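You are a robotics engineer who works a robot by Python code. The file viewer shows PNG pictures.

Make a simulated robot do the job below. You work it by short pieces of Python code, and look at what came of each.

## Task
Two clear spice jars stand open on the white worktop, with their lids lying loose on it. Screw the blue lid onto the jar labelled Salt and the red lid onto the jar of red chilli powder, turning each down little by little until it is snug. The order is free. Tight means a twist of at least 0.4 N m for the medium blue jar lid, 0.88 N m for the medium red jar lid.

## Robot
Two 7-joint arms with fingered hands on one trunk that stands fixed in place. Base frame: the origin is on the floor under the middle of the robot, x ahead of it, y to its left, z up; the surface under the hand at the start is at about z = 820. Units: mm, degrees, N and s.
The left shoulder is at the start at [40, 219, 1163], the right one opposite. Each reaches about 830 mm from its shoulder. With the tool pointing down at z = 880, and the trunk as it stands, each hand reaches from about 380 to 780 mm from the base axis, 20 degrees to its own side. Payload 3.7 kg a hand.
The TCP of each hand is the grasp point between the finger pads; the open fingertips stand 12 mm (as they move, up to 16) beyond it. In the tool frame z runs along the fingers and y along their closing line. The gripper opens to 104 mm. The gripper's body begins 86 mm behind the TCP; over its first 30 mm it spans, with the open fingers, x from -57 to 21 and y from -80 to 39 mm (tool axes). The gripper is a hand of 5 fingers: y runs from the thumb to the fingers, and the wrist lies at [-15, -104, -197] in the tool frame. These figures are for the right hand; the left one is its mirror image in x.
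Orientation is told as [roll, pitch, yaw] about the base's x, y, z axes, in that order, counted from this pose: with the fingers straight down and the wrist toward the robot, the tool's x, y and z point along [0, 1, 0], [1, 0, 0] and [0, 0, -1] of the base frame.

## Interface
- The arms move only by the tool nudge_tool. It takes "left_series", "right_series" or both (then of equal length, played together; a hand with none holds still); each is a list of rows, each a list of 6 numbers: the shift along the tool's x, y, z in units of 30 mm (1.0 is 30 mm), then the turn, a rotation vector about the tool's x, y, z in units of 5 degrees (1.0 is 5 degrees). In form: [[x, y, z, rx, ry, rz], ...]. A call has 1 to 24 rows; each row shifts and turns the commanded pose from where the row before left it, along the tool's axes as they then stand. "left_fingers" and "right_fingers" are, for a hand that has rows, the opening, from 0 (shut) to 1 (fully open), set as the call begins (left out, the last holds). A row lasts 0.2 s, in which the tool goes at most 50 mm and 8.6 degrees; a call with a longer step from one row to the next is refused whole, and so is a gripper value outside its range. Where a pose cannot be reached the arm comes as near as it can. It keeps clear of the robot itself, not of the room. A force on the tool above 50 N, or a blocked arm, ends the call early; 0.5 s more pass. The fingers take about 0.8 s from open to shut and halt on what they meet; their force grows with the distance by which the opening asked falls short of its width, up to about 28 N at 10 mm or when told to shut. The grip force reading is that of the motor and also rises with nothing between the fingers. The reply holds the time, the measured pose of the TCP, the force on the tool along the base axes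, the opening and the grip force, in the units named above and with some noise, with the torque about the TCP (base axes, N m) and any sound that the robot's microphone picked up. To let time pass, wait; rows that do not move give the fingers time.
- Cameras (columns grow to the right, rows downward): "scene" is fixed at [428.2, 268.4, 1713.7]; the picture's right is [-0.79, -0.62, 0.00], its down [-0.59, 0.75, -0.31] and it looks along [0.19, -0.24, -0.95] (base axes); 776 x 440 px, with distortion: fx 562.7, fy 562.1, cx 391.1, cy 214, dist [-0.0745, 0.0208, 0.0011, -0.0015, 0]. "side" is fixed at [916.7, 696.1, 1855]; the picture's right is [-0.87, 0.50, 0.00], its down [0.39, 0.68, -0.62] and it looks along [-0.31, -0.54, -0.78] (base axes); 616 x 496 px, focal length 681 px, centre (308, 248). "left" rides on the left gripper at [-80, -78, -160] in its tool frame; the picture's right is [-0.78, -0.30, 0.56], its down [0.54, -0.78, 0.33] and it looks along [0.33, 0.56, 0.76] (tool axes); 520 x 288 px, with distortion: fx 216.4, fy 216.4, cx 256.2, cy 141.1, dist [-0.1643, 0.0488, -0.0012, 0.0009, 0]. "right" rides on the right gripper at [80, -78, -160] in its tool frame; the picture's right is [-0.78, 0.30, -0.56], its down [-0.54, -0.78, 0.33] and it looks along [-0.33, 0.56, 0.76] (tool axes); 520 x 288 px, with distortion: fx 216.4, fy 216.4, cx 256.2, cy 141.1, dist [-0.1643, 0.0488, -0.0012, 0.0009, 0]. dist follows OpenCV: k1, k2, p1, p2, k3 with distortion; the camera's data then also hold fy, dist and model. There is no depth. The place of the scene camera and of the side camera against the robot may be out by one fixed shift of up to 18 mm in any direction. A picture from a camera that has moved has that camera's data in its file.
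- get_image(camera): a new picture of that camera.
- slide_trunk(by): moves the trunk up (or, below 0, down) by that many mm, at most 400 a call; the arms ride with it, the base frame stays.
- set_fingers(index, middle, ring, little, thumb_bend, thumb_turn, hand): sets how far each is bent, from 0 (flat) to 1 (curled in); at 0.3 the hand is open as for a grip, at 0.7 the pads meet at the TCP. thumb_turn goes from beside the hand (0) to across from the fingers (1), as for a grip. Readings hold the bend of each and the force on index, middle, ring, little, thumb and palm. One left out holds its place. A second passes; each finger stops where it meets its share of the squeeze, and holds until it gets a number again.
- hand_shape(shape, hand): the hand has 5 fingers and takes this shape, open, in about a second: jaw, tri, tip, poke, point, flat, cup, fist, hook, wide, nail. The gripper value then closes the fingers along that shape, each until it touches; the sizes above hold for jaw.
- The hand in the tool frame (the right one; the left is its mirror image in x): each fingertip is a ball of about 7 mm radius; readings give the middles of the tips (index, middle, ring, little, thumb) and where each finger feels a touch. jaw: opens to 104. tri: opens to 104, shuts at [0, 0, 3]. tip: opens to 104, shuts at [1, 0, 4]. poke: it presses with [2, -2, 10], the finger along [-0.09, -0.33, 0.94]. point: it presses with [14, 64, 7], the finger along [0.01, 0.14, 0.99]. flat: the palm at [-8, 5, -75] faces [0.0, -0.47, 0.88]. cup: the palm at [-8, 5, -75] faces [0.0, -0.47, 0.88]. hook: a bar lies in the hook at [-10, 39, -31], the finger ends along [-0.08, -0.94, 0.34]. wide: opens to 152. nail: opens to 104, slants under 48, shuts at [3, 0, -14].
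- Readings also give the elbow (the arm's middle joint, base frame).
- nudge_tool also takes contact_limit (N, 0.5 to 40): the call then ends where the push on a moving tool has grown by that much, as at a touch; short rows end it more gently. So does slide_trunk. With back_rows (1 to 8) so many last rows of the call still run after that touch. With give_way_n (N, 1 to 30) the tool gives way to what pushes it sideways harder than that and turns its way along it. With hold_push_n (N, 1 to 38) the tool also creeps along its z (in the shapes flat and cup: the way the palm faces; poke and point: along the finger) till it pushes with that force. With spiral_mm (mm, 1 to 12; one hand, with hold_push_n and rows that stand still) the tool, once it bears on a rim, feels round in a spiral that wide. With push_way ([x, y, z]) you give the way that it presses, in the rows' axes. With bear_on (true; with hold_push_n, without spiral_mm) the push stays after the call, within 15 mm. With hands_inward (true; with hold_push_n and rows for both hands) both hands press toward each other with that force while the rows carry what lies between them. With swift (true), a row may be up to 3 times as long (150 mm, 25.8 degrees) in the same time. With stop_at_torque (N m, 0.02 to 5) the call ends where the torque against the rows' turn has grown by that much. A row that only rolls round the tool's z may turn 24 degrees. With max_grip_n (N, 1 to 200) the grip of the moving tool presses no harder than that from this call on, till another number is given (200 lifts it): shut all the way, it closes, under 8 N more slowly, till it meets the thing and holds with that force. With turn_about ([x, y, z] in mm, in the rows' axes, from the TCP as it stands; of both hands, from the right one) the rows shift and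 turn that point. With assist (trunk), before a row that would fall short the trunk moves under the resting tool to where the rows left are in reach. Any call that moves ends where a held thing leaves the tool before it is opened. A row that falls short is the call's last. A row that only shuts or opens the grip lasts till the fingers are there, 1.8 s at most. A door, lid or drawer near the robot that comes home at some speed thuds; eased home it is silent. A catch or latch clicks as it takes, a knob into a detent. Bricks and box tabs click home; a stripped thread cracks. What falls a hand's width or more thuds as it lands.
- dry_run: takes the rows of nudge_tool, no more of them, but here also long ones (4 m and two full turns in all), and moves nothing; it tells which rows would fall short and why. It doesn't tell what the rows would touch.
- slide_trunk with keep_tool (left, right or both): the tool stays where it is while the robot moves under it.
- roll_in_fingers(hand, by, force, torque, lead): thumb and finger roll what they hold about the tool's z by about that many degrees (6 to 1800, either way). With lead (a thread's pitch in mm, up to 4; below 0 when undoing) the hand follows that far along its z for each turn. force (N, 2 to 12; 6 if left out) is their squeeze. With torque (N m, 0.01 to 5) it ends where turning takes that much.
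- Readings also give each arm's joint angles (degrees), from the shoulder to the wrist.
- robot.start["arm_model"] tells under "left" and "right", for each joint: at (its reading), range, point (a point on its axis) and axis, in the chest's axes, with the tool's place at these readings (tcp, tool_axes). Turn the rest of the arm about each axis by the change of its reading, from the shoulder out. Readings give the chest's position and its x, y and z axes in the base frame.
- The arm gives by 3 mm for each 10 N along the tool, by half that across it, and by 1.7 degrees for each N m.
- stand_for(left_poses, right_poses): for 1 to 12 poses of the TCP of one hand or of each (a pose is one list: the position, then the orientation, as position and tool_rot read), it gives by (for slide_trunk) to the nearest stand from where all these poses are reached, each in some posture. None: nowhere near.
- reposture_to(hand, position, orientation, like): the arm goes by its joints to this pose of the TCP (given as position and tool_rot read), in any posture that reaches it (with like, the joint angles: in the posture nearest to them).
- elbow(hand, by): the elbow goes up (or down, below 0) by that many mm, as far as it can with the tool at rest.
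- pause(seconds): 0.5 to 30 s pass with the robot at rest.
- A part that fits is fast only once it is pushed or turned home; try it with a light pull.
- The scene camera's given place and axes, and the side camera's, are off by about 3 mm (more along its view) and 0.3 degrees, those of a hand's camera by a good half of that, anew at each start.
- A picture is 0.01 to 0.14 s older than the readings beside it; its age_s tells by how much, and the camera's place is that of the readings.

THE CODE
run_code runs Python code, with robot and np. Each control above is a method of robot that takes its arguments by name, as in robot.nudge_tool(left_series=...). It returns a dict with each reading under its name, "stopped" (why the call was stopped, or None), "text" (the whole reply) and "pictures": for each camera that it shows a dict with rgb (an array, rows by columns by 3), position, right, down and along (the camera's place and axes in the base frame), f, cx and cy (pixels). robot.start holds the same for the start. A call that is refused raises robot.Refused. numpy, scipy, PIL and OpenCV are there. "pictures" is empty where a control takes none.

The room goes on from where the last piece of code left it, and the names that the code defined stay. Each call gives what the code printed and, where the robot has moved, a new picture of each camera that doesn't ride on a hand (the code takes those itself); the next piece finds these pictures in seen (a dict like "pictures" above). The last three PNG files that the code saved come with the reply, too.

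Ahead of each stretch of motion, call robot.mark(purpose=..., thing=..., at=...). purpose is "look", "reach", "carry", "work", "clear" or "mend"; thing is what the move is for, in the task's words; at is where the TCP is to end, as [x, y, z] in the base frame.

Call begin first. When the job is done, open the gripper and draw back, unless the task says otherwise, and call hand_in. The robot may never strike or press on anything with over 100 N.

Request:
begin()

```text
The code runs in /workdir/runs/start0.
time: 0.0
left_position: [396.1, 277.4, 1121.7]
left_tool_rot: [-0.1, 0.1, 0.0]
left_force: [0.9, -0.2, -0.2]
left_wrist_torque: [0.03, 0.02, -0.02]
left_opening: 103.6
left_finger_force: 0.0
left_shape: jaw
left_bend: [0.3, 0.3, 0.3, 0.3, 0.3, 0.97]
left_finger forces: [0.0, 0.0, 0.0, 0.0, 0.1, 0.0]
left_fingertips: [[-6.5, 58.5, 3.0], [11.9, 59.0, 4.3], [28.1, 59.9, 0.5], [42.9, 57.2, -19.3], [0.1, -59.1, 2.0]]
left_joint angles: [-4.0, 121.4, 24.9, 128.2, 97.1, -60.1, 53.8]
left_elbow: [67.8, 487.2, 1333.8]
right_position: [520.9, -61.3, 1142.4]
right_tool_rot: [0.0, 0.1, -0.1]
right_force: [-0.4, -0.4, 0.3]
right_wrist_torque: [-0.03, -0.03, -0.01]
right_opening: 103.8
right_finger_force: 0.0
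right_shape: jaw
right_bend: [0.3, 0.3, 0.3, 0.3, 0.3, 0.97]
right_finger forces: [0.1, 0.1, 0.0, 0.1, 0.1, 0.0]
right_fingertips: [[6.4, 58.8, 2.2], [-11.1, 58.6, 3.2], [-28.8, 58.5, 0.6], [-42.8, 57.0, -18.8], [-0.9, -59.4, 2.4]]
right_joint angles: [99.1, 23.6, -68.0, 95.7, -114.8, 101.4, -115.4]
right_elbow: [334.1, -327.7, 1217.8]
trunk travel left (down, up): [-400.0, 71.0]
chest position: [2.3, 1.3, 1162.0]
chest axes: [[1.0, -0.0002, -0.0017], [0.0002, 1.0, -0.0011], [0.0017, 0.0011, 1.0]]
at 0 s; pictures: scene, side
```

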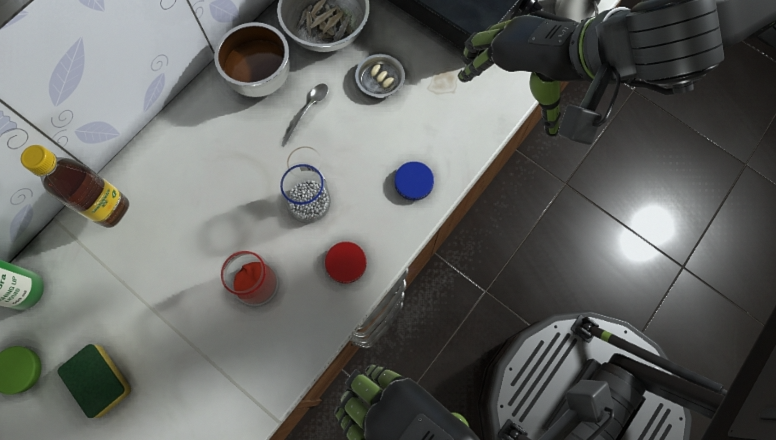

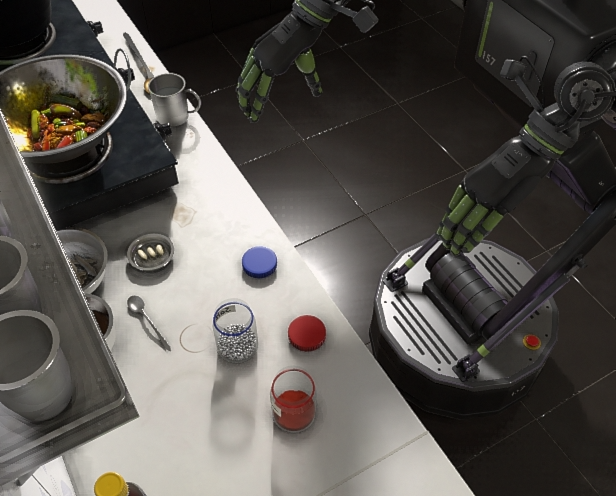

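```python
import numpy as np, cv2
from PIL import Image
print(robot.start.keys())
print(robot.start['arm_model'])
P=robot.start['pictures']
for k,v in P.items():
    print(k,{a:(b if a!='rgb' else b.shape) for a,b in v.items()})
def crop(img,x0,y0,x1,y1,s,name):
    im=Image.fromarray(img[y0:y1,x0:x1]).resize(((x1-x0)*s,(y1-y0)*s),Image.BICUBIC); im.save(name)
crop(P['scene']['rgb'],200,130,460,320,5,'a.png')
crop(P['side']['rgb'],190,230,350,445,6,'b.png')
print([m for m in dir(robot) if not m.startswith('_')])
```

```text
dict_keys(['stopped', 'text', 'time', 'left_position', 'left_tool_rot', 'left_force', 'left_wrist_torque', 'left_opening', 'left_finger_force', 'left_shape', 'left_bend', 'left_finger forces', 'left_fingertips', 'left_joint angles', 'left_elbow', 'right_position', 'right_tool_rot', 'right_force', 'right_wrist_torque', 'right_opening', 'right_finger_force', 'right_shape', 'right_bend', 'right_finger forces', 'right_fingertips', 'right_joint angles', 'right_elbow', 'trunk travel left (down, up)', 'chest position', 'chest axes', 'pictures', 'arm_model'])
{'left': {'at': [-4.02, 121.38, 24.85, 128.17, 97.12, -60.09, 53.81], 'range': [[-66.0, 170.0], [-23.0, 147.0], [-147.0, 147.0], [2.0, 144.0], [-164.0, 164.0], [-115.0, 115.0], [-172.0, 172.0]], 'point': [[38.0, 149.4, 0.8], [38.0, 217.9, 0.9], [41.4, 299.1, 50.4], [67.9, 484.1, 171.9], [146.4, 429.3, 175.4], [287.6, 290.0, 157.6], [320.8, 290.1, 113.8]], 'axis': [[0.0, -1.0, -0.0011], [0.9977, 0.0001, -0.0684], [-0.0356, -0.8532, -0.5204], [0.3663, 0.4733, -0.8011], [-0.709, 0.6995, 0.0891], [-0.6433, -0.5899, -0.488], [-0.6039, -0.0009, 0.7971]], 'slides': [False, False, False, False, False, False, False], 'tcp': [392.5, 275.2, -39.4], 'tool_axes': [[0.0001, 1.0, 0.0011], [1.0, -0.0001, 0.0026], [0.0026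, 0.0011, -1.0]]}, 'right': {'at': [99.08, 23.65, -68.05, 95.74, -114.83, 101.43, -115.35], 'range': [[-66.0, 170.0], [-23.0, 147.0], [-147.0, 147.0], [2.0, 144.0], [-164.0, 164.0], [-115.0, 115.0], [-172.0, 172.0]], 'point': [[38.0, -151.9, 0.5], [38.0, -220.4, 0.4], [124.1, -258.6, 14.3], [331.0, -330.7, 55.2], [369.8, -254.0, 97.6], [412.8, -77.8, 179.8], [446.0, -77.8, 135.9]], 'axis': [[0.0, -1.0, -0.0011], [0.1595, 0.0011, -0.9872], [0.9043, -0.4012, 0.1457], [-0.296, -0.3434, 0.8913], [0.2155, 0.8851, 0.4126], [-0.7202, 0.4294, -0.5449], [0.6036, 0.0007, -0.7973]], 'slides': [False, False, False, False, False, False, False], 'tcp': [517.7, -62.6, -17.2], 'tool_axes': [[0.0007, 1.0, 0.0014], [1.0, -0.0007, 0.0022], [0.0022, 0.0014, -1.0]]}}
scene {'position': array([ 428.2,  268.4, 1713.7]), 'right': array([-0.7854, -0.619 ,  0.    ]), 'down': array([-0.5892,  0.7476, -0.3064]), 'along': array([ 0.1897, -0.2406, -0.9519]), 'f': 562.7, 'cx': 391.1, 'cy': 214.0, 'fy': 562.1, 'dist': array([-0.0745,  0.0208,  0.0011, -0.0015,  0.    ]), 'model': 'radial', 'age_s': 0.02, 'rgb': (440, 776, 3)}
right {'position': array([ 443.6,   19.7, 1303.8]), 'right': array([ 0.2956, -0.7764,  0.5565]), 'down': array([-0.7777, -0.534 , -0.3319]), 'along': array([ 0.5549, -0.3346, -0.7617]), 'f': 216.4, 'cx': 256.2, 'cy': 141.1, 'fy': 216.4, 'dist': array([-0.1643,  0.0488, -0.0012,  0.0009,  0.    ]), 'model': 'radial', 'age_s': 0.034, 'rgb': (288, 520, 3)}
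left {'position': array([ 319.5,  196.9, 1280.7]), 'right': array([-0.2976, -0.7764, -0.5555]), 'down': array([-0.7769,  0.5351, -0.3315]), 'along': array([ 0.5547,  0.333 , -0.7624]), 'f': 216.4, 'cx': 256.2, 'cy': 141.1, 'fy': 216.4, 'dist': array([-0.1643,  0.0488, -0.0012,  0.0009,  0.    ]), 'model': 'radial', 'age_s': 0.028, 'rgb': (288, 520, 3)}
side {'position': array([ 916.7,  696.1, 1855. ]), 'right': array([-0.8656,  0.5008,  0.    ]), 'down': array([ 0.3929,  0.6791, -0.62  ]), 'along': array([-0.3105, -0.5367, -0.7846]), 'f': 681.4, 'cx': 308.0, 'cy': 248.0, 'age_s': 0.035, 'rgb': (496, 616, 3)}
['Refused', 'start']
at 0 s; pictures: a.png, b.png
```

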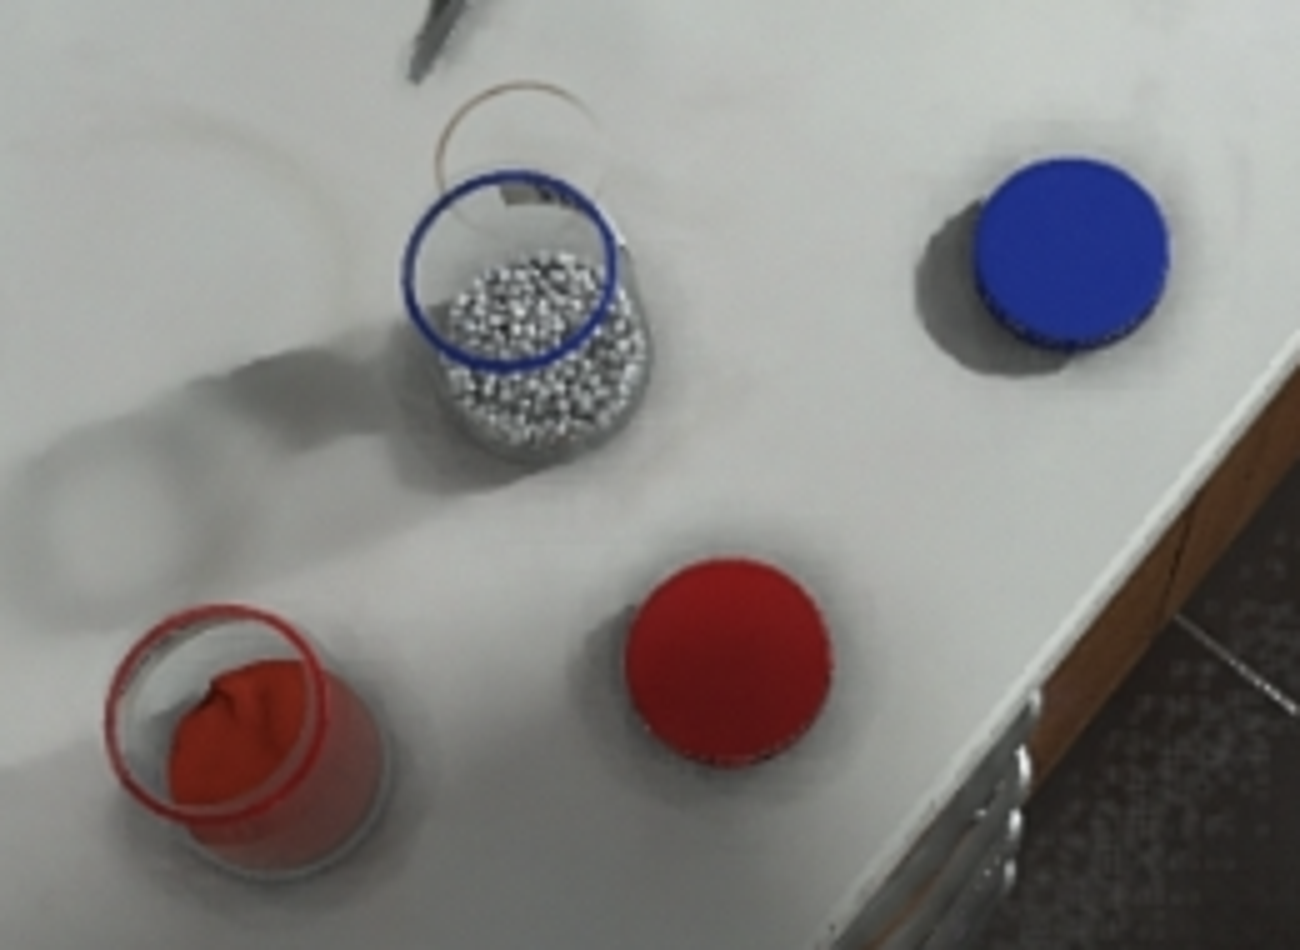

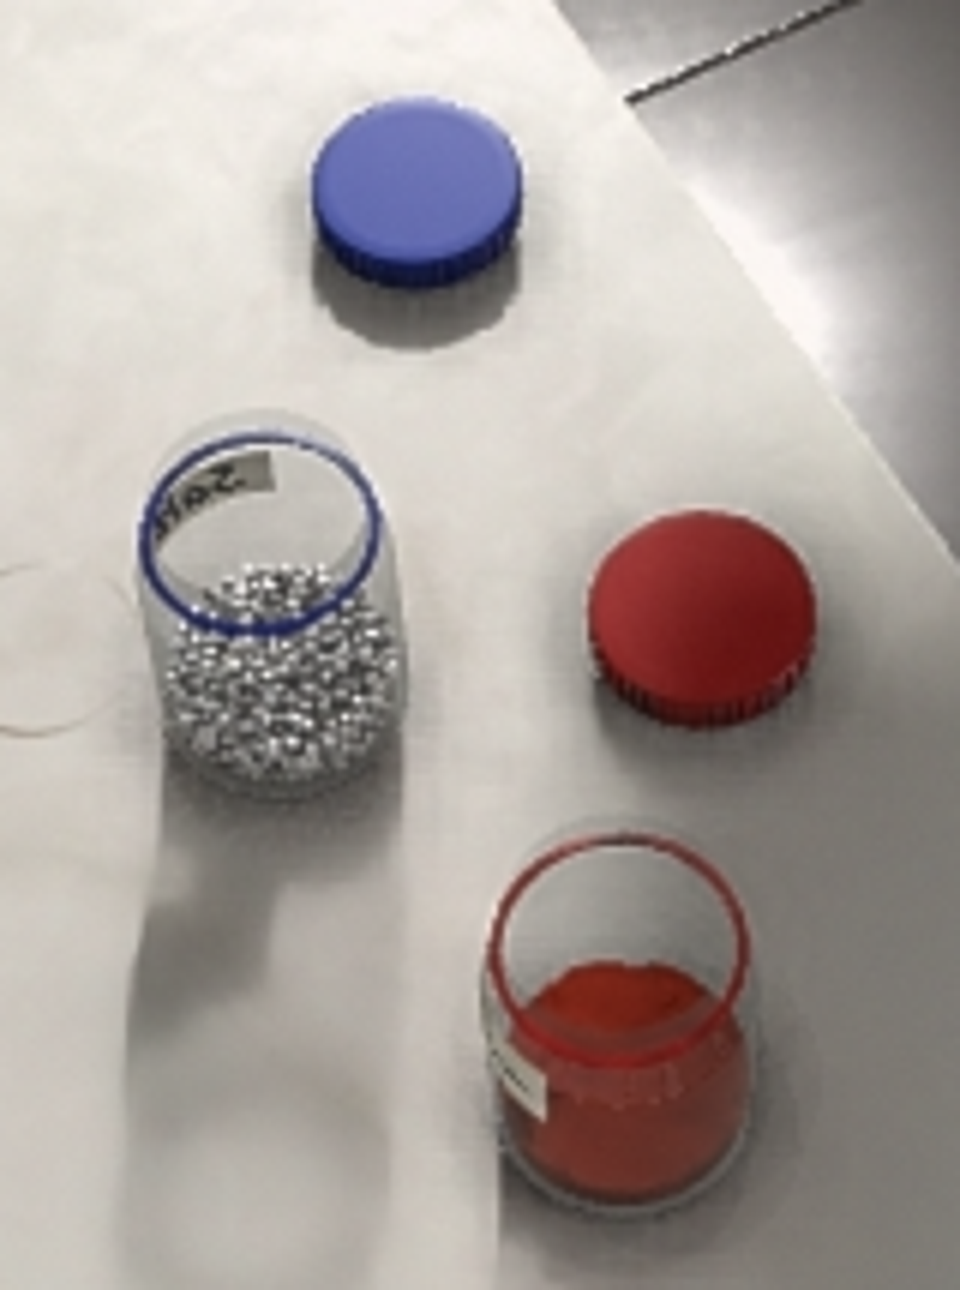

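```python
def sv(img,name,s=2):
    Image.fromarray(img).resize((img.shape[1]*s,img.shape[0]*s),Image.BICUBIC).save(name)
sv(P['left']['rgb'],'l.png',3); sv(P['right']['rgb'],'r.png',3)
def ray(c,u,v):
    K=np.array([[c['f'],0,c['cx']],[0,c.get('fy',c['f']),c['cy']],[0,0,1.]])
    d=np.array(c.get('dist',np.zeros(5)),float)
    p=cv2.undistortPointsIter(np.array([[[u,v]]],float),K,d,None,None,(3,100,1e-9))[0,0]
    r=p[0]*np.array(c['right'])+p[1]*np.array(c['down'])+np.array(c['along'])
    return r/np.linalg.norm(r)
def proj(c,X):
    X=np.atleast_2d(X)-c['position']
    x=X@c['right']/(X@c['along']); y=X@c['down']/(X@c['along'])
    k1,k2,p1,p2,k3=c.get('dist',np.zeros(5))
    r2=x*x+y*y; f=1+k1*r2+k2*r2*r2+k3*r2**3
    xd=x*f+2*p1*x*y+p2*(r2+2*x*x); yd=y*f+p1*(r2+2*y*y)+2*p2*x*y
    return np.stack([c['f']*xd+c['cx'],c.get('fy',c['f'])*yd+c['cy']],1)
def onz(c,u,v,z):
    r=ray(c,u,v); return c['position']+r*(z-c['position'][2])/r[2]
def tri(obs):
    A=np.zeros((3,3));b=np.zeros(3)
    for c,u,v in obs:
        r=ray(c,u,v);M=np.eye(3)-np.outer(r,r);A+=M;b+=M@c['position']
    X=np.linalg.solve(A,b)
    return X,[np.linalg.norm(np.cross(X-c['position'],ray(c,u,v))) for c,u,v in obs]
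sc,sd=P['scene'],P['side']
f1=lambda x,y:(200+x/5-.5,130+y/5-.5)
f2=lambda x,y:(190+x/6-.5,230+y/6-.5)
for n,a,b in [('bluelid',(1072,247),(417,180)),('redlid',(728,658),(702,605)),('saltrim',(511,271),(262,534)),('chillirim',(217,713),(619,949))]:
    print(n,tri([(sc,*f1(*a)),(sd,*f2(*b))]))
```

```text
bluelid (array([609.20707133, -22.34906384, 840.22696024]), [np.float64(2.0743430991994787), np.float64(2.0743430991995644)])
redlid (array([609.57419446, 156.3203029 , 840.45442336]), [np.float64(2.0603922395189804), np.float64(2.0603922395189462)])
saltrim (array([723.62677194, 113.98752259, 911.53110051]), [np.float64(2.550562767207312), np.float64(2.5505627672075617)])
chillirim (array([700.47730308, 271.03883483, 912.09432849]), [np.float64(2.6519019834431368), np.float64(2.651901983443063)])
at 0 s; pictures: l.png, r.png
```

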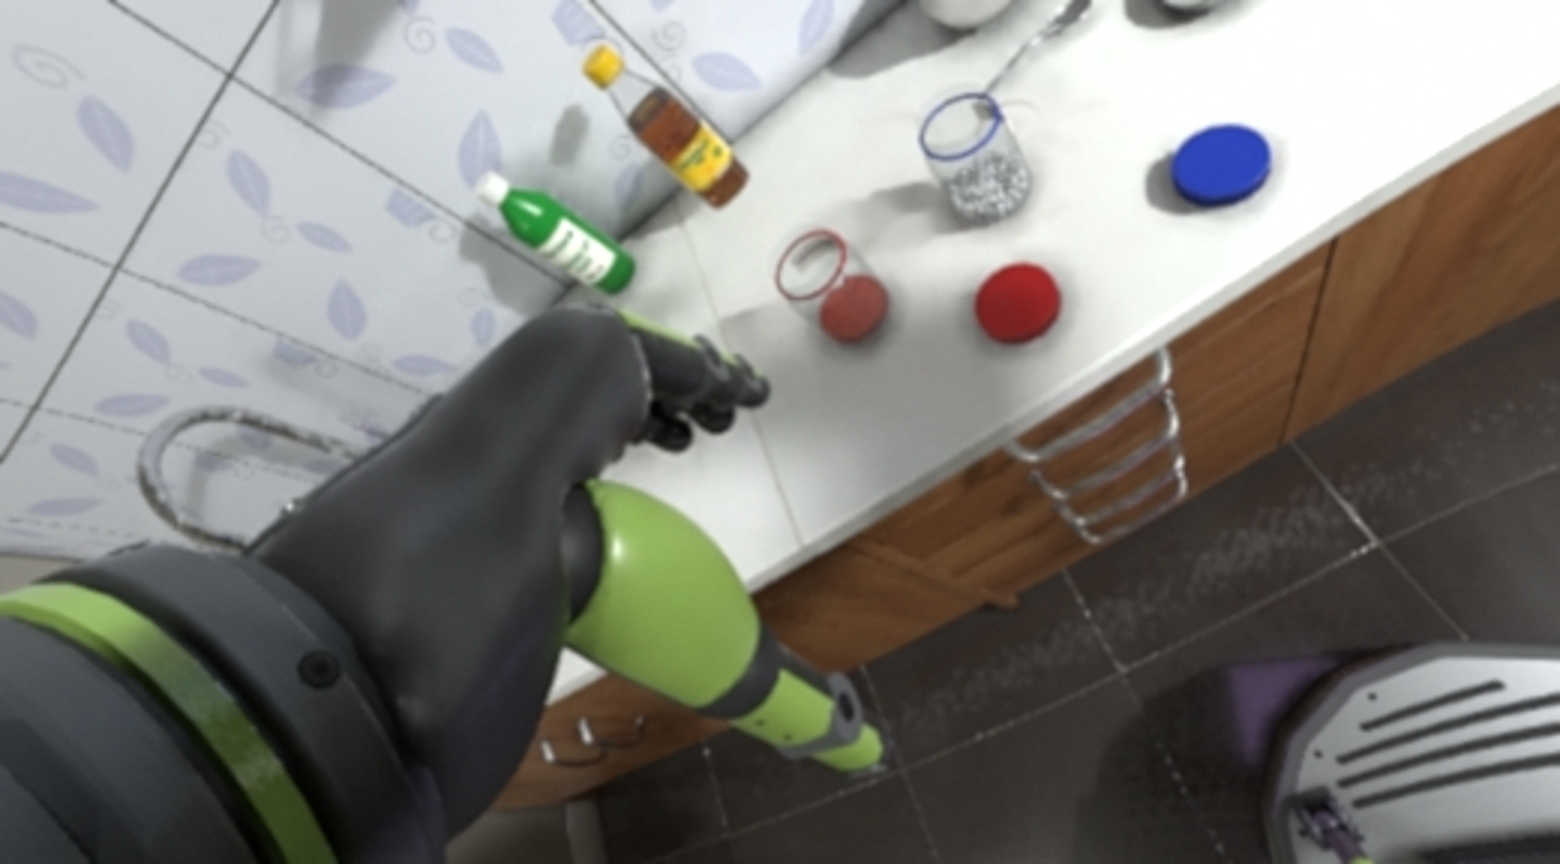

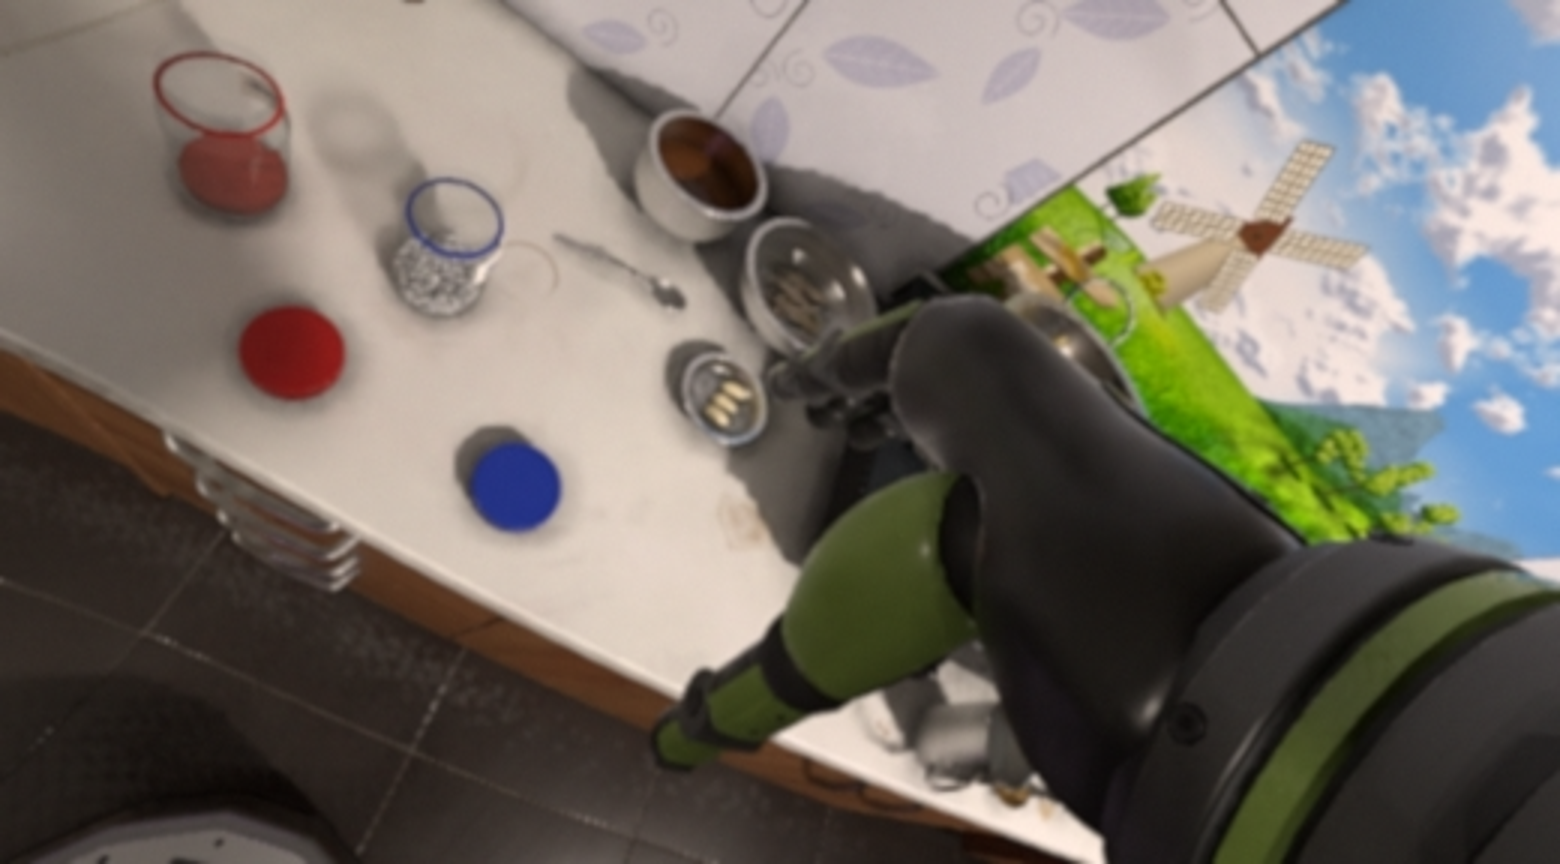

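```python
L0,R0=P['left'],P['right']
f3=lambda x,y:(x/3-.5+0.1667*0,y/3-.5)
for n,a,b in [('bluelid',(1221,160),(516,487)),('redlid',(1017,300),(292,350)),('saltrim',(961,126),(454,217)),('chillirim',(812,265),(218,95))]:
    print(n,tri([(L0,*f3(*a)),(R0,*f3(*b))]))
from scipy.optimize import least_squares
from scipy.ndimage import map_coordinates
def circ(cx,cy,z,r,n=72):
    t=np.linspace(0,2*np.pi,n,endpoint=False)
    return np.stack([cx+r*np.cos(t),cy+r*np.sin(t),np.full(n,z)],1)
def chroma(img,col):
    im=img.astype(float)
    s=im.sum(2)+30
    if col=='b': return (im[...,2]-0.5*(im[...,0]+im[...,1]))/s
    return (im[...,0]-0.5*(im[...,2]+im[...,1]))/s
def ridge(c,X,col,w=3.5):
    ch=chroma(c['rgb'],col)
    uv=proj(c,X); ctr=uv.mean(0); out=[]
    tg=np.roll(uv,-1,0)-np.roll(uv,1,0); nr=np.stack([tg[:,1],-tg[:,0]],1); nr/=np.linalg.norm(nr,axis=1)[:,None]
    s=np.linspace(-w,w,29)
    for p,n in zip(uv,nr):
        q=p+s[:,None]*n
        v=map_coordinates(ch,[q[:,1],q[:,0]],order=1,mode='nearest')
        base=max(v[0],v[-1]); pk=v.max()
        if pk-base<0.035: continue
        ww=np.clip(v-(base+0.4*(pk-base)),0,None)
        out.append(p+(ww*s).sum()/ww.sum()*n)
    return np.array(out)
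def dist2curve(pts,uv):
    a=uv;b=np.roll(uv,-1,0);d=b-a
    t=np.clip(((pts[:,None]-a)*d).sum(2)/(d*d).sum(1),0,1)
    e=pts[:,None]-(a+t[...,None]*d)
    D=np.linalg.norm(e,axis=2);i=D.argmin(1);k=np.arange(len(pts))
    sg=np.sign(e[k,i,0]*d[i,1]-e[k,i,1]*d[i,0])
    return D[k,i]*sg
def fitrim_single(c,p0,col,z):
    p=np.array([p0[0],p0[1],p0[3]])
    for it in range(3):
        pts=ridge(c,circ(p[0],p[1],z,p[2]),col)
        r=least_squares(lambda q:dist2curve(pts,proj(c,circ(q[0],q[1],z,q[2],180))),p,loss='soft_l1',f_scale=0.3); p=r.x
    return p,pts,np.std(r.fun)
RP={}
for nm,col,obs in [('salt','b',{'scene':f1(511,271),'side':f2(262,534),'left':f3(961,126),'right':f3(454,217)}),('chilli','r',{'scene':f1(217,713),'side':f2(619,949),'left':f3(812,265),'right':f3(218,95)})]:
    for k,uv in obs.items():
        X=onz(P[k],*uv,911)
        p,pts,s=fitrim_single(P[k],[X[0],X[1],911,32],col,911); RP[nm,k]=pts
        print(nm,k,p.round(1),len(pts),round(s,2))
    for cams in (['left','right'],['scene','side']):
        r=least_squares(lambda q:np.concatenate([dist2curve(RP[nm,k],proj(P[k],circ(*q,180))) for k in cams]),[X[0],X[1],911,32],loss='soft_l1')
        print(nm,cams,r.x.round(1),np.std(r.fun))
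```

```text
bluelid (array([604.69292769, -14.66821858, 843.82509214]), [np.float64(1.1959085741097184), np.float64(1.1959085741096975)])
redlid (array([605.24197244, 160.9990414 , 841.88504696]), [np.float64(1.6995370802748704), np.float64(1.6995370802749172)])
saltrim (array([716.53464721, 120.29746067, 916.59566045]), [np.float64(2.149442375399285), np.float64(2.149442375399223)])
chillirim (array([690.63161173, 273.67884131, 918.03917083]), [np.float64(1.8165915056593775), np.float64(1.8165915056593491)])
salt scene [725.8 112.   31.1] 72 0.12
salt side [722.5 115.5  31.1] 72 0.14
salt left [720.8 119.8  30.4] 50 0.14
salt right [723.5 121.9  30.8] 56 0.07
salt ['left', 'right'] [721.5 121.  912.2  30.7] 0.43736410322226993
salt ['scene', 'side'] [724.2 113.7 911.9  31.2] 1.0251675252148942
chilli scene [702.3 269.4  31.2] 61 0.11
chilli side [698.6 272.9  31.2] 72 0.13
chilli left [696.  275.8  30.1] 25 0.09
chilli right [698.8 278.3  31. ] 68 0.27
chilli ['left', 'right'] [698.3 277.8 911.3  31.1] 0.37113689402194333
chilli ['scene', 'side'] [700.2 271.9 912.5  31.2] 1.1402981941981785
at 0 s; pictures: none, as the robot has not moved
```

```python
from scipy.spatial import ConvexHull
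def hull(c,q,n=120):
    x,y,zt,r,h=q
    uv=proj(c,np.vstack([circ(x,y,zt,r,n),circ(x,y,zt-h,r,n)]))
    return uv[ConvexHull(uv).vertices]
def resample(uv,n=80):
    u=np.vstack([uv,uv[:1]]); s=np.r_[0,np.cumsum(np.linalg.norm(np.diff(u,axis=0),axis=1))]
    t=np.linspace(0,s[-1],n,endpoint=False); return np.stack([np.interp(t,s,u[:,0]),np.interp(t,s,u[:,1])],1)
def edgepts(c,uv,col,w=4):
    im=c['rgb'].astype(float)
    ch=im[...,1] if col=='r' else 0.5*(im[...,0]+im[...,1])
    uv=resample(uv); ctr=uv.mean(0)
    tg=np.roll(uv,-1,0)-np.roll(uv,1,0); nr=np.stack([tg[:,1],-tg[:,0]],1); nr/=np.linalg.norm(nr,axis=1)[:,None]
    nr*=np.sign(((uv-ctr)*nr).sum(1))[:,None]
    s=np.linspace(-w,w,41); out=[]
    for p,n in zip(uv,nr):
        q=p+s[:,None]*n
        v=map_coordinates(ch,[q[:,1],q[:,0]],order=3,mode='nearest')
        g=np.gradient(v); i=g.argmax()
        if 2<i<38 and v[-1]-v[0]>20:
            ww=np.clip(g-0.5*g[i],0,None); out.append(p+(ww*s).sum()/ww.sum()*n)
    return np.array(out)
# per-camera shifts that make the rims agree with the hand cameras
import copy
RIM={'salt':np.array([721.8,120.8,912.]),'chilli':np.array([698.0,277.4,912.])}
def shifted(c,s): 
    d=dict(c); d['position']=c['position']+s; return d
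SH={}
for k in ['scene','side','left','right']:
    r=least_squares(lambda s:np.concatenate([dist2curve(RP[n,k],proj(shifted(P[k],np.r_[s,0]),circ(*RIM[n],31.1,180))) for n in RIM]),[0,0],loss='soft_l1')
    SH[k]=np.r_[r.x,0]; print(k,r.x.round(2),np.std(r.fun).round(2))
C={k:shifted(P[k],SH[k]) for k in SH}
LID={}
for nm,col,q in [('blue','b',[606,-15,841,33,18]),('red','r',[606,162,841,33,18])]:
    q=np.array(q,float)
    for it in range(3):
        E={k:edgepts(C[k],hull(C[k],q),col) for k in C}
        r=least_squares(lambda q:np.concatenate([dist2curve(E[k],hull(C[k],q)) for k in C]),q,loss='soft_l1',f_scale=0.3); q=r.x
    print(nm,q.round(1),np.std(r.fun).round(2)); LID[nm]=q
    for ks in (['scene','side'],['left','right']):
        r=least_squares(lambda q:np.concatenate([dist2curve(E[k],hull(C[k],q)) for k in ks]),q,loss='soft_l1',f_scale=0.3); print('  ',ks,r.x.round(1))
def overlay(c,curves,box,s,name):
    x0,y0,x1,y1=box
    im=cv2.resize(c['rgb'][y0:y1,x0:x1],None,fx=s,fy=s,interpolation=cv2.INTER_CUBIC)
    for X in curves:
        uv=(proj(c,X)-[x0,y0]+0.5)*s-0.5
        for p in uv: cv2.circle(im,(int(round(p[0])),int(round(p[1]))),1,(0,255,0),-1)
    if name: Image.fromarray(im).save(name)
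    return im
cv=[]
for n in RIM: cv+= [circ(*RIM[n],31.1,40),circ(*RIM[n][:2],822,35,40),circ(*RIM[n][:2],885,35,40)]
for n,q in LID.items(): cv+=[circ(*q[:4],40),circ(q[0],q[1],q[2]-q[4],q[3],40)]
overlay(C['scene'],cv,(200,130,460,320),5,'a.png'); overlay(C['side'],cv,(190,230,350,445),6,'b.png')
for uv in [(540,104),(440,232),(350,343),(272,438)]: print(onz(C['scene'],*uv,820).round())
```

```text
scene [-3.79  8.34] 0.21
side [-0.88  4.34] 0.18
left [1.81 0.6 ] 0.22
right [-0.53 -0.45] 0.29
blue [607.6 -14.8 840.4  32.8  12. ] 0.58
   ['scene', 'side'] [607.2 -16.  838.5  33.   12.1]
   ['left', 'right'] [608.  -14.7 840.   32.7  11.1]
red [607.8 162.6 838.9  32.7  12. ] 0.37
   ['scene', 'side'] [607.6 162.9 839.2  32.8  12.8]
   ['left', 'right'] [607.6 161.9 840.3  32.2  12.3]
[ 521. -279.  820.]
[520.  25. 820.]
[522. 257. 820.]
[524. 438. 820.]
at 0 s; pictures: a.png, b.png
```

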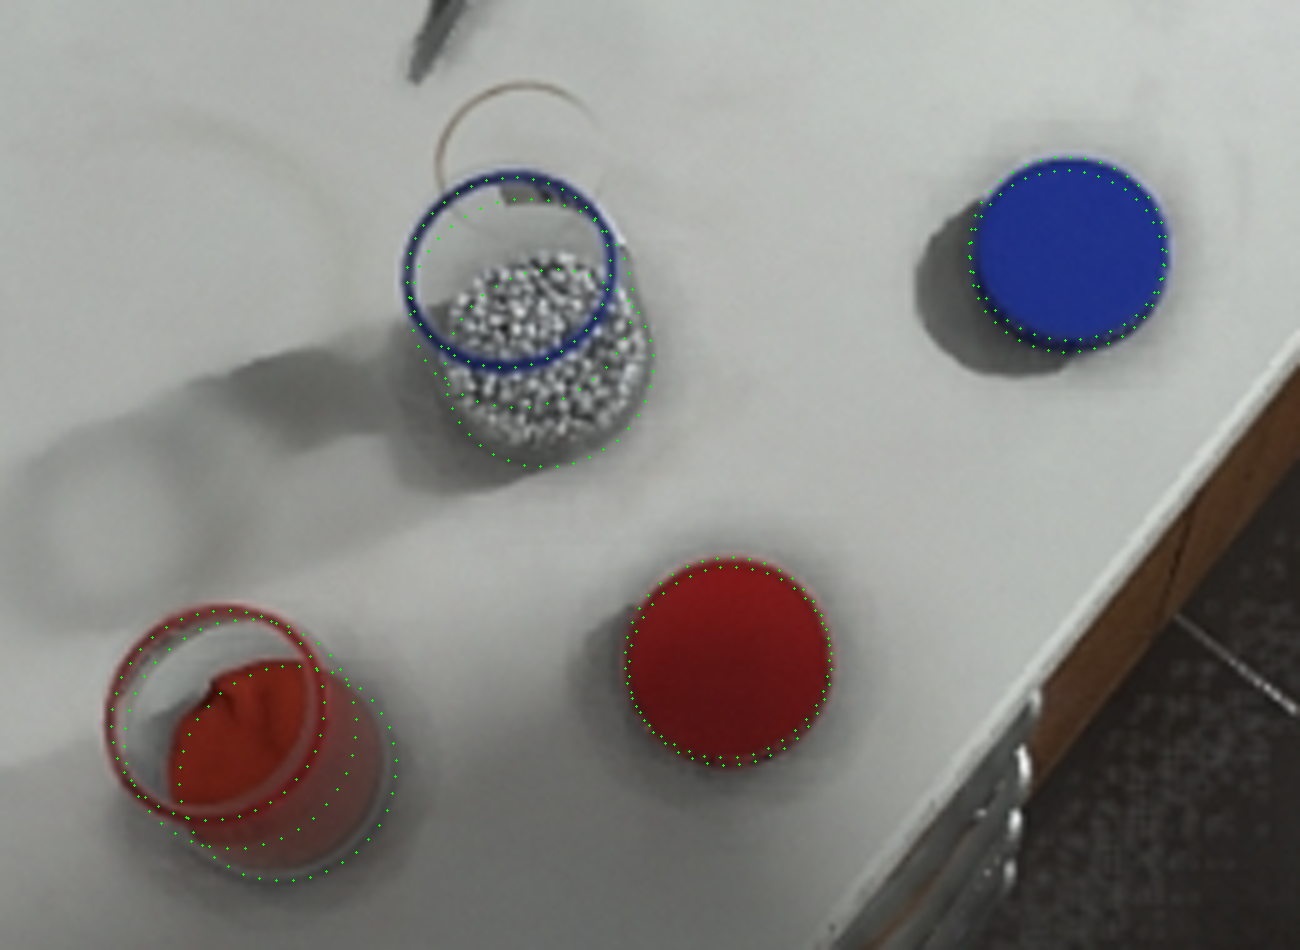

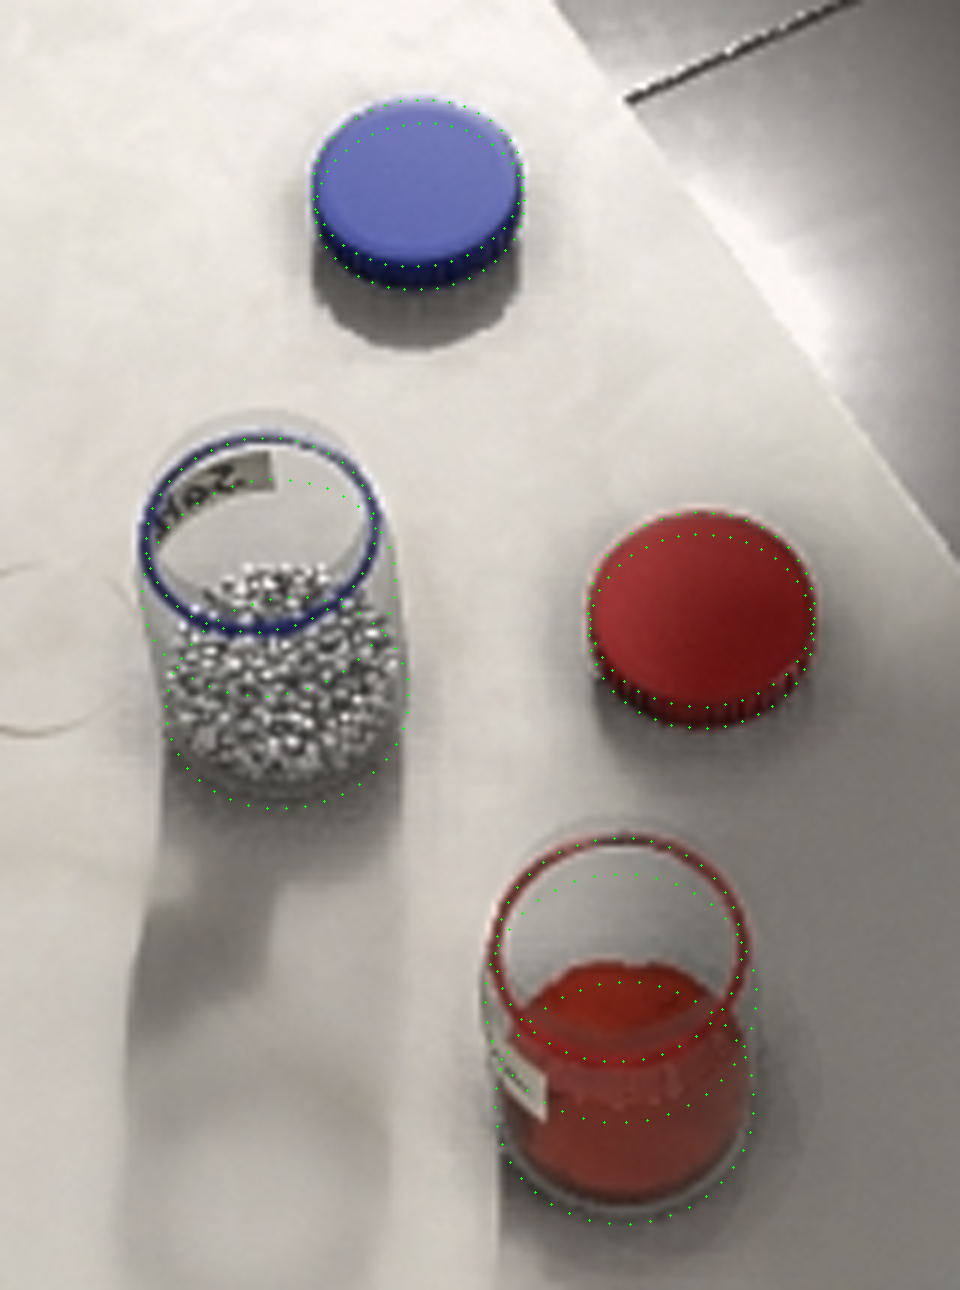

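```python
def avgimg(cam,n=6):
    ims=[];c=None
    for i in range(n):
        r=robot.get_image(camera=cam); c=r['pictures'][cam]; ims.append(c['rgb'].astype(float))
    c=dict(c); c['rgb']=np.mean(ims,0).round().astype(np.uint8); c['rgbf']=np.mean(ims,0); return c
A={k:shifted(avgimg(k),SH[k]) for k in ['scene','side','left','right']}
def enh(c,box,s,lo,hi,curves=()):
    x0,y0,x1,y1=box
    im=np.clip((c['rgbf'][y0:y1,x0:x1]-lo)/(hi-lo)*255,0,255).astype(np.uint8)
    im=cv2.resize(im,None,fx=s,fy=s,interpolation=cv2.INTER_CUBIC)
    for X in curves:
        uv=(proj(c,X)-[x0,y0]+0.5)*s-0.5
        for p in uv: cv2.circle(im,(int(round(p[0])),int(round(p[1]))),1,(0,160,0),-1)
    return im
a=enh(A['side'],(200,285,270,375),9,130,230,[circ(*RIM['salt'][:2],924,30,24)])
b=enh(A['side'],(258,355,328,445),9,90,200,[circ(*RIM['chilli'][:2],924,30,24)])
Image.fromarray(np.hstack([a,b])).save('a.png')
a=enh(A['right'],(115,45,185,115),9,100,210,[circ(*RIM['salt'][:2],924,30,24)])
b=enh(A['right'],(40,5,110,75),9,100,210,[circ(*RIM['chilli'][:2],924,30,24)])
Image.fromarray(np.hstack([a,b])).save('b.png')
a=enh(A['left'],(290,15,360,85),9,150,255,[circ(*RIM['salt'][:2],924,30,24)])
b=enh(A['left'],(240,55,310,125),9,130,255,[circ(*RIM['chilli'][:2],924,30,24)])
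Image.fromarray(np.hstack([a,b])).save('c.png')
```

```text
at 0 s; pictures: a.png, b.png, c.png
```

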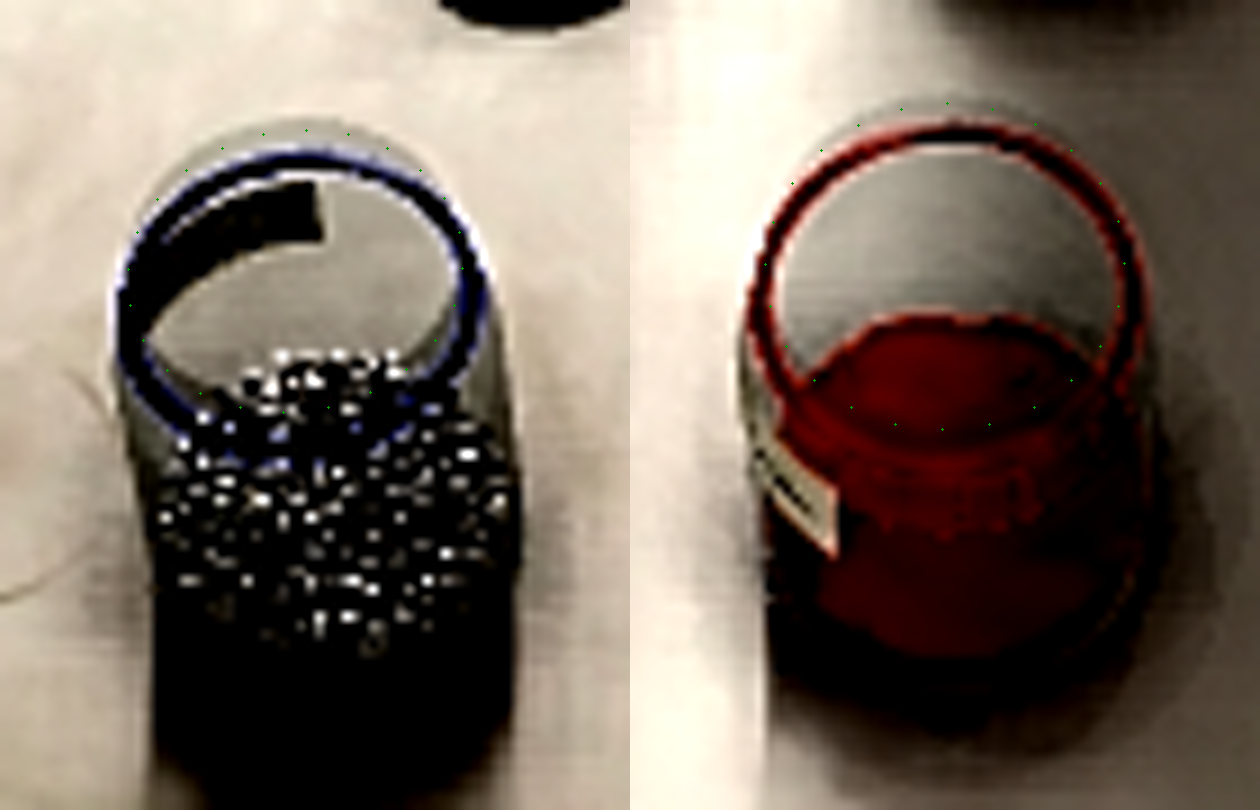

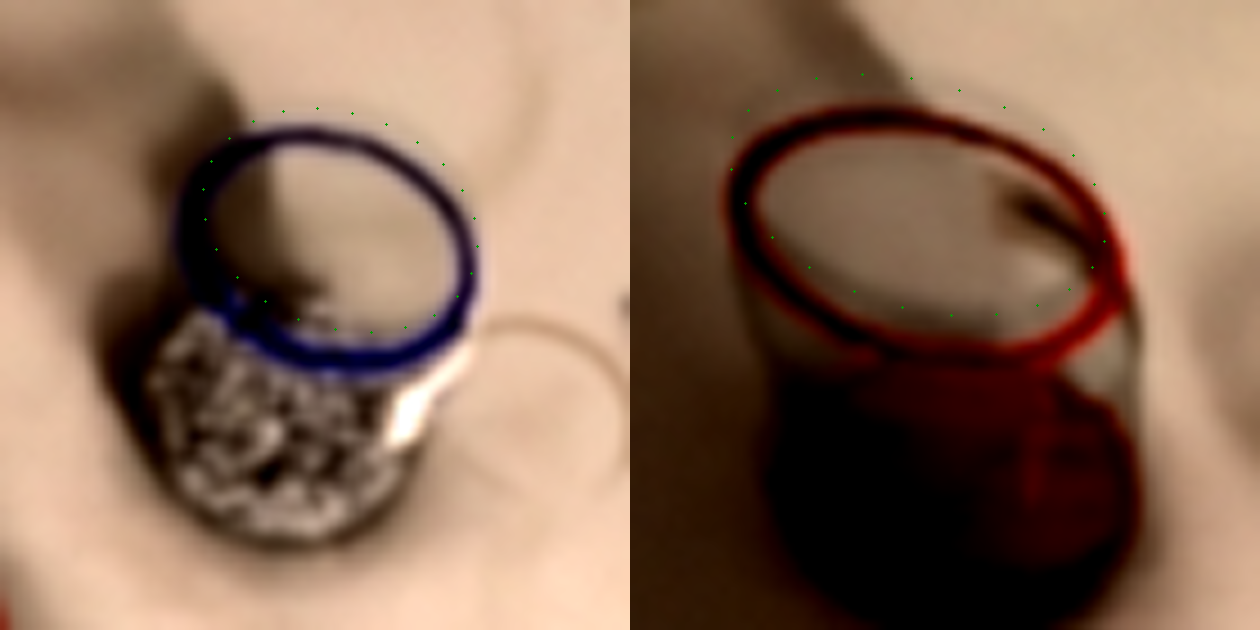

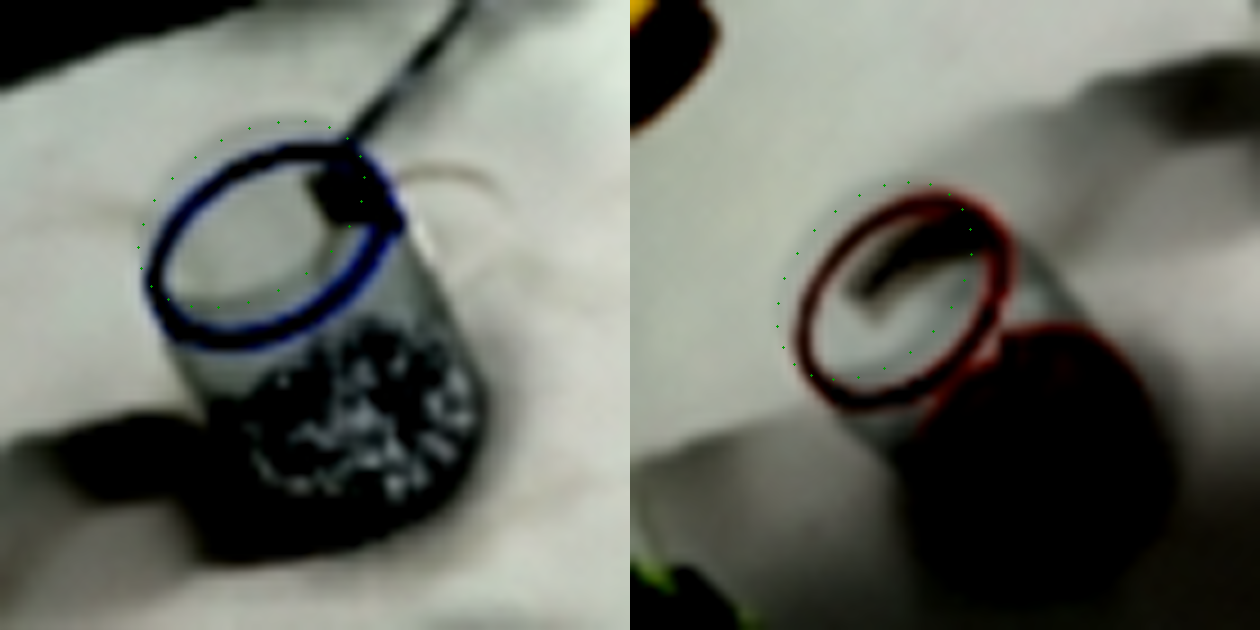

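```python
from scipy.spatial.transform import Rotation as Rot, Slerp
R_REF=np.array([[0,1,0],[1,0,0],[0,0,-1.]]).T
def rpy2R(rpy): return Rot.from_euler('xyz',rpy,degrees=True).as_matrix()@R_REF
def R2rpy(R): return Rot.from_matrix(R@R_REF.T).as_euler('xyz',degrees=True)
def Rdown(yaw): return rpy2R([0,0,yaw])
def Rside(d,tilt):
    d,t=np.radians(d),np.radians(tilt)
    z=np.array([np.cos(d)*np.cos(t),np.sin(d)*np.cos(t),-np.sin(t)]); y=np.array([-np.sin(d),np.cos(d),0]); return np.stack([np.cross(y,z),y,z],1)
print(R2rpy(Rside(-28,15)))
AM=robot.start['arm_model']; CH=np.array(robot.start['chest position'])
def fk(h,q):
    m=AM[h]; R=np.eye(3); t=np.zeros(3); pts=[]
    for i in range(7):
        a=np.array(m['axis'][i]); a/=np.linalg.norm(a); p=np.array(m['point'][i]); pts.append(R@p+t+CH)
        Ri=Rot.from_rotvec(a*np.radians(q[i]-m['at'][i])).as_matrix(); t=R@(p-Ri@p)+t; R=R@Ri
    return R@np.array(m['tcp'])+t+CH, R@np.array(m['tool_axes']).T, np.array(pts)
def ik(h,p,R,q0,w=0.01):
    lo,hi=np.array(AM[h]['range']).T
    def f(q):
        a,b,_=fk(h,q); return np.r_[a-p,200*Rot.from_matrix(b@R.T).as_rotvec(),w*(q-q0)]
    r=least_squares(f,np.clip(q0,lo+3.1,hi-3.1),bounds=(lo+3,hi-3)); return r.x,np.linalg.norm(r.fun[:6])
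def rows_between(p0,R0,poses):
    rows=[];p,R=np.array(p0,float),R0
    for q,S in poses:
        rows.append(list(R.T@(np.array(q)-p)/30)+list(np.degrees(Rot.from_matrix(R.T@S).as_rotvec())/5)); p,R=np.array(q,float),S
    return [[float(x) for x in r] for r in rows]
ST=robot.start
cmd={h:(np.array(ST[h+'_position']),rpy2R(ST[h+'_tool_rot'])) for h in ['left','right']}
W=np.array([572,62.])
rows=rows_between(*cmd['right'],[([607,162,900],Rdown(40)),([607,162,840],Rdown(40)),([590,100,950],Rdown(70)),([*W,930],Rdown(90))]+[([*W,930],Rdown(y)) for y in range(70,-100,-20)])
r=robot.dry_run(right_series=rows); print(r['text'])
rows=rows_between(*cmd['left'],[([600,330,920],Rside(-28,15)),([698,277,876],Rside(-28,15)),([*W,876],Rside(-28,15)),([722,121,876],Rside(-28,15))])
r=robot.dry_run(left_series=rows); print(r['text'])
q=np.array(ST['right_joint angles'])
for y in list(range(0,121,20))+list(range(100,-101,-20)):
    q,e=ik('right',np.r_[W,930],Rdown(y),q); print(y,q.round(),round(e,1),fk('right',q)[2][3].round())
```

```text
[-75.   0.  62.]
right hand would fall short: row 3, 4, 5, 6, 12, 13 (row 3: joint 7 at its end (1 is at the shoulder); short by 99.0 mm and 23.0 degrees; no clear posture reaches the last pose from here; it does with the tool turned by [21.0, -21.0, 0.0] degrees about the base axes; with assist the robot looks for a place from which the rows are in reach)
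right fingertips at the last pose, as now bent (base frame): [[578.0, 4.0, 929.0], [561.0, 3.0, 928.0], [544.0, 3.0, 932.0], [529.0, 5.0, 951.0], [572.0, 121.0, 930.0]]
left hand would fall short: row 1, 2, 3, 4 (row 1: joint 1, 7 at its end (1 is at the shoulder); short by 74.0 mm and 24.0 degrees; another posture of the arm reaches the last pose; with assist the robot looks for a place from which the rows are in reach)
left fingertips at the last pose, as now bent (base frame): [[753.0, 170.0, 882.0], [750.0, 172.0, 865.0], [743.0, 177.0, 850.0], [722.0, 185.0, 840.0], [696.0, 68.0, 876.0]]
0 [  81.    4.  -84.   76. -135.   81. -107.] 0.0 [ 354. -224. 1115.]
20 [  80.   10.  -83.   79. -129.   70. -127.] 0.0 [ 352. -252. 1112.]
40 [  79.   12.  -80.   76. -117.   61. -154.] 0.0 [ 350. -267. 1107.]
60 [  96.   13. -108.   77.  -90.   38. -169.] 21.6 [ 352. -272. 1192.]
80 [ 108.   10. -126.   86.  -90.   18. -169.] 69.6 [ 344. -260. 1247.]
100 [ 105.    0. -144.   54. -161.  -50. -102.] 48.0 [ 351. -209. 1230.]
120 [  99.   -3. -144.   40. -161.  -68. -114.] 67.2 [ 355. -192. 1199.]
100 [ 105.    0. -144.   54. -161.  -50. -102.] 48.0 [ 351. -209. 1230.]
80 [ 110.    2. -144.   67. -161.  -31.  -89.] 37.1 [ 344. -221. 1255.]
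60 [ 113.    3. -144.   78. -161.  -12.  -74.] 35.9 [ 338. -226. 1275.]
40 [ 104.    8. -120.   76.  -89.   34. -145.] 0.0 [ 349. -245. 1232.]
20 [ 108.    3. -123.   79. -102.   42. -112.] 0.0 [ 346. -220. 1248.]
0 [ 109.   -3. -125.   76. -103.   54.  -91.] 0.0 [ 343. -187. 1254.]
-20 [ 108.   -9. -125.   69.  -97.   66.  -77.] 0.0 [ 339. -151. 1247.]
-40 [ 105.  -16. -125.   56.  -91.   79.  -68.] 0.0 [ 333. -115. 1227.]
-60 [  86.  -20.  -91.   37. -126.  104.  -66.] 1.2 [ 331.  -92. 1141.]
-80 [  86.  -20.  -90.   35. -121.  108.  -50.] 23.8 [ 331.  -92. 1144.]
-100 [  87.  -20.  -90.   31. -112.  111.  -34.] 42.9 [ 331.  -92. 1148.]
at 0 s; pictures: scene, side
```

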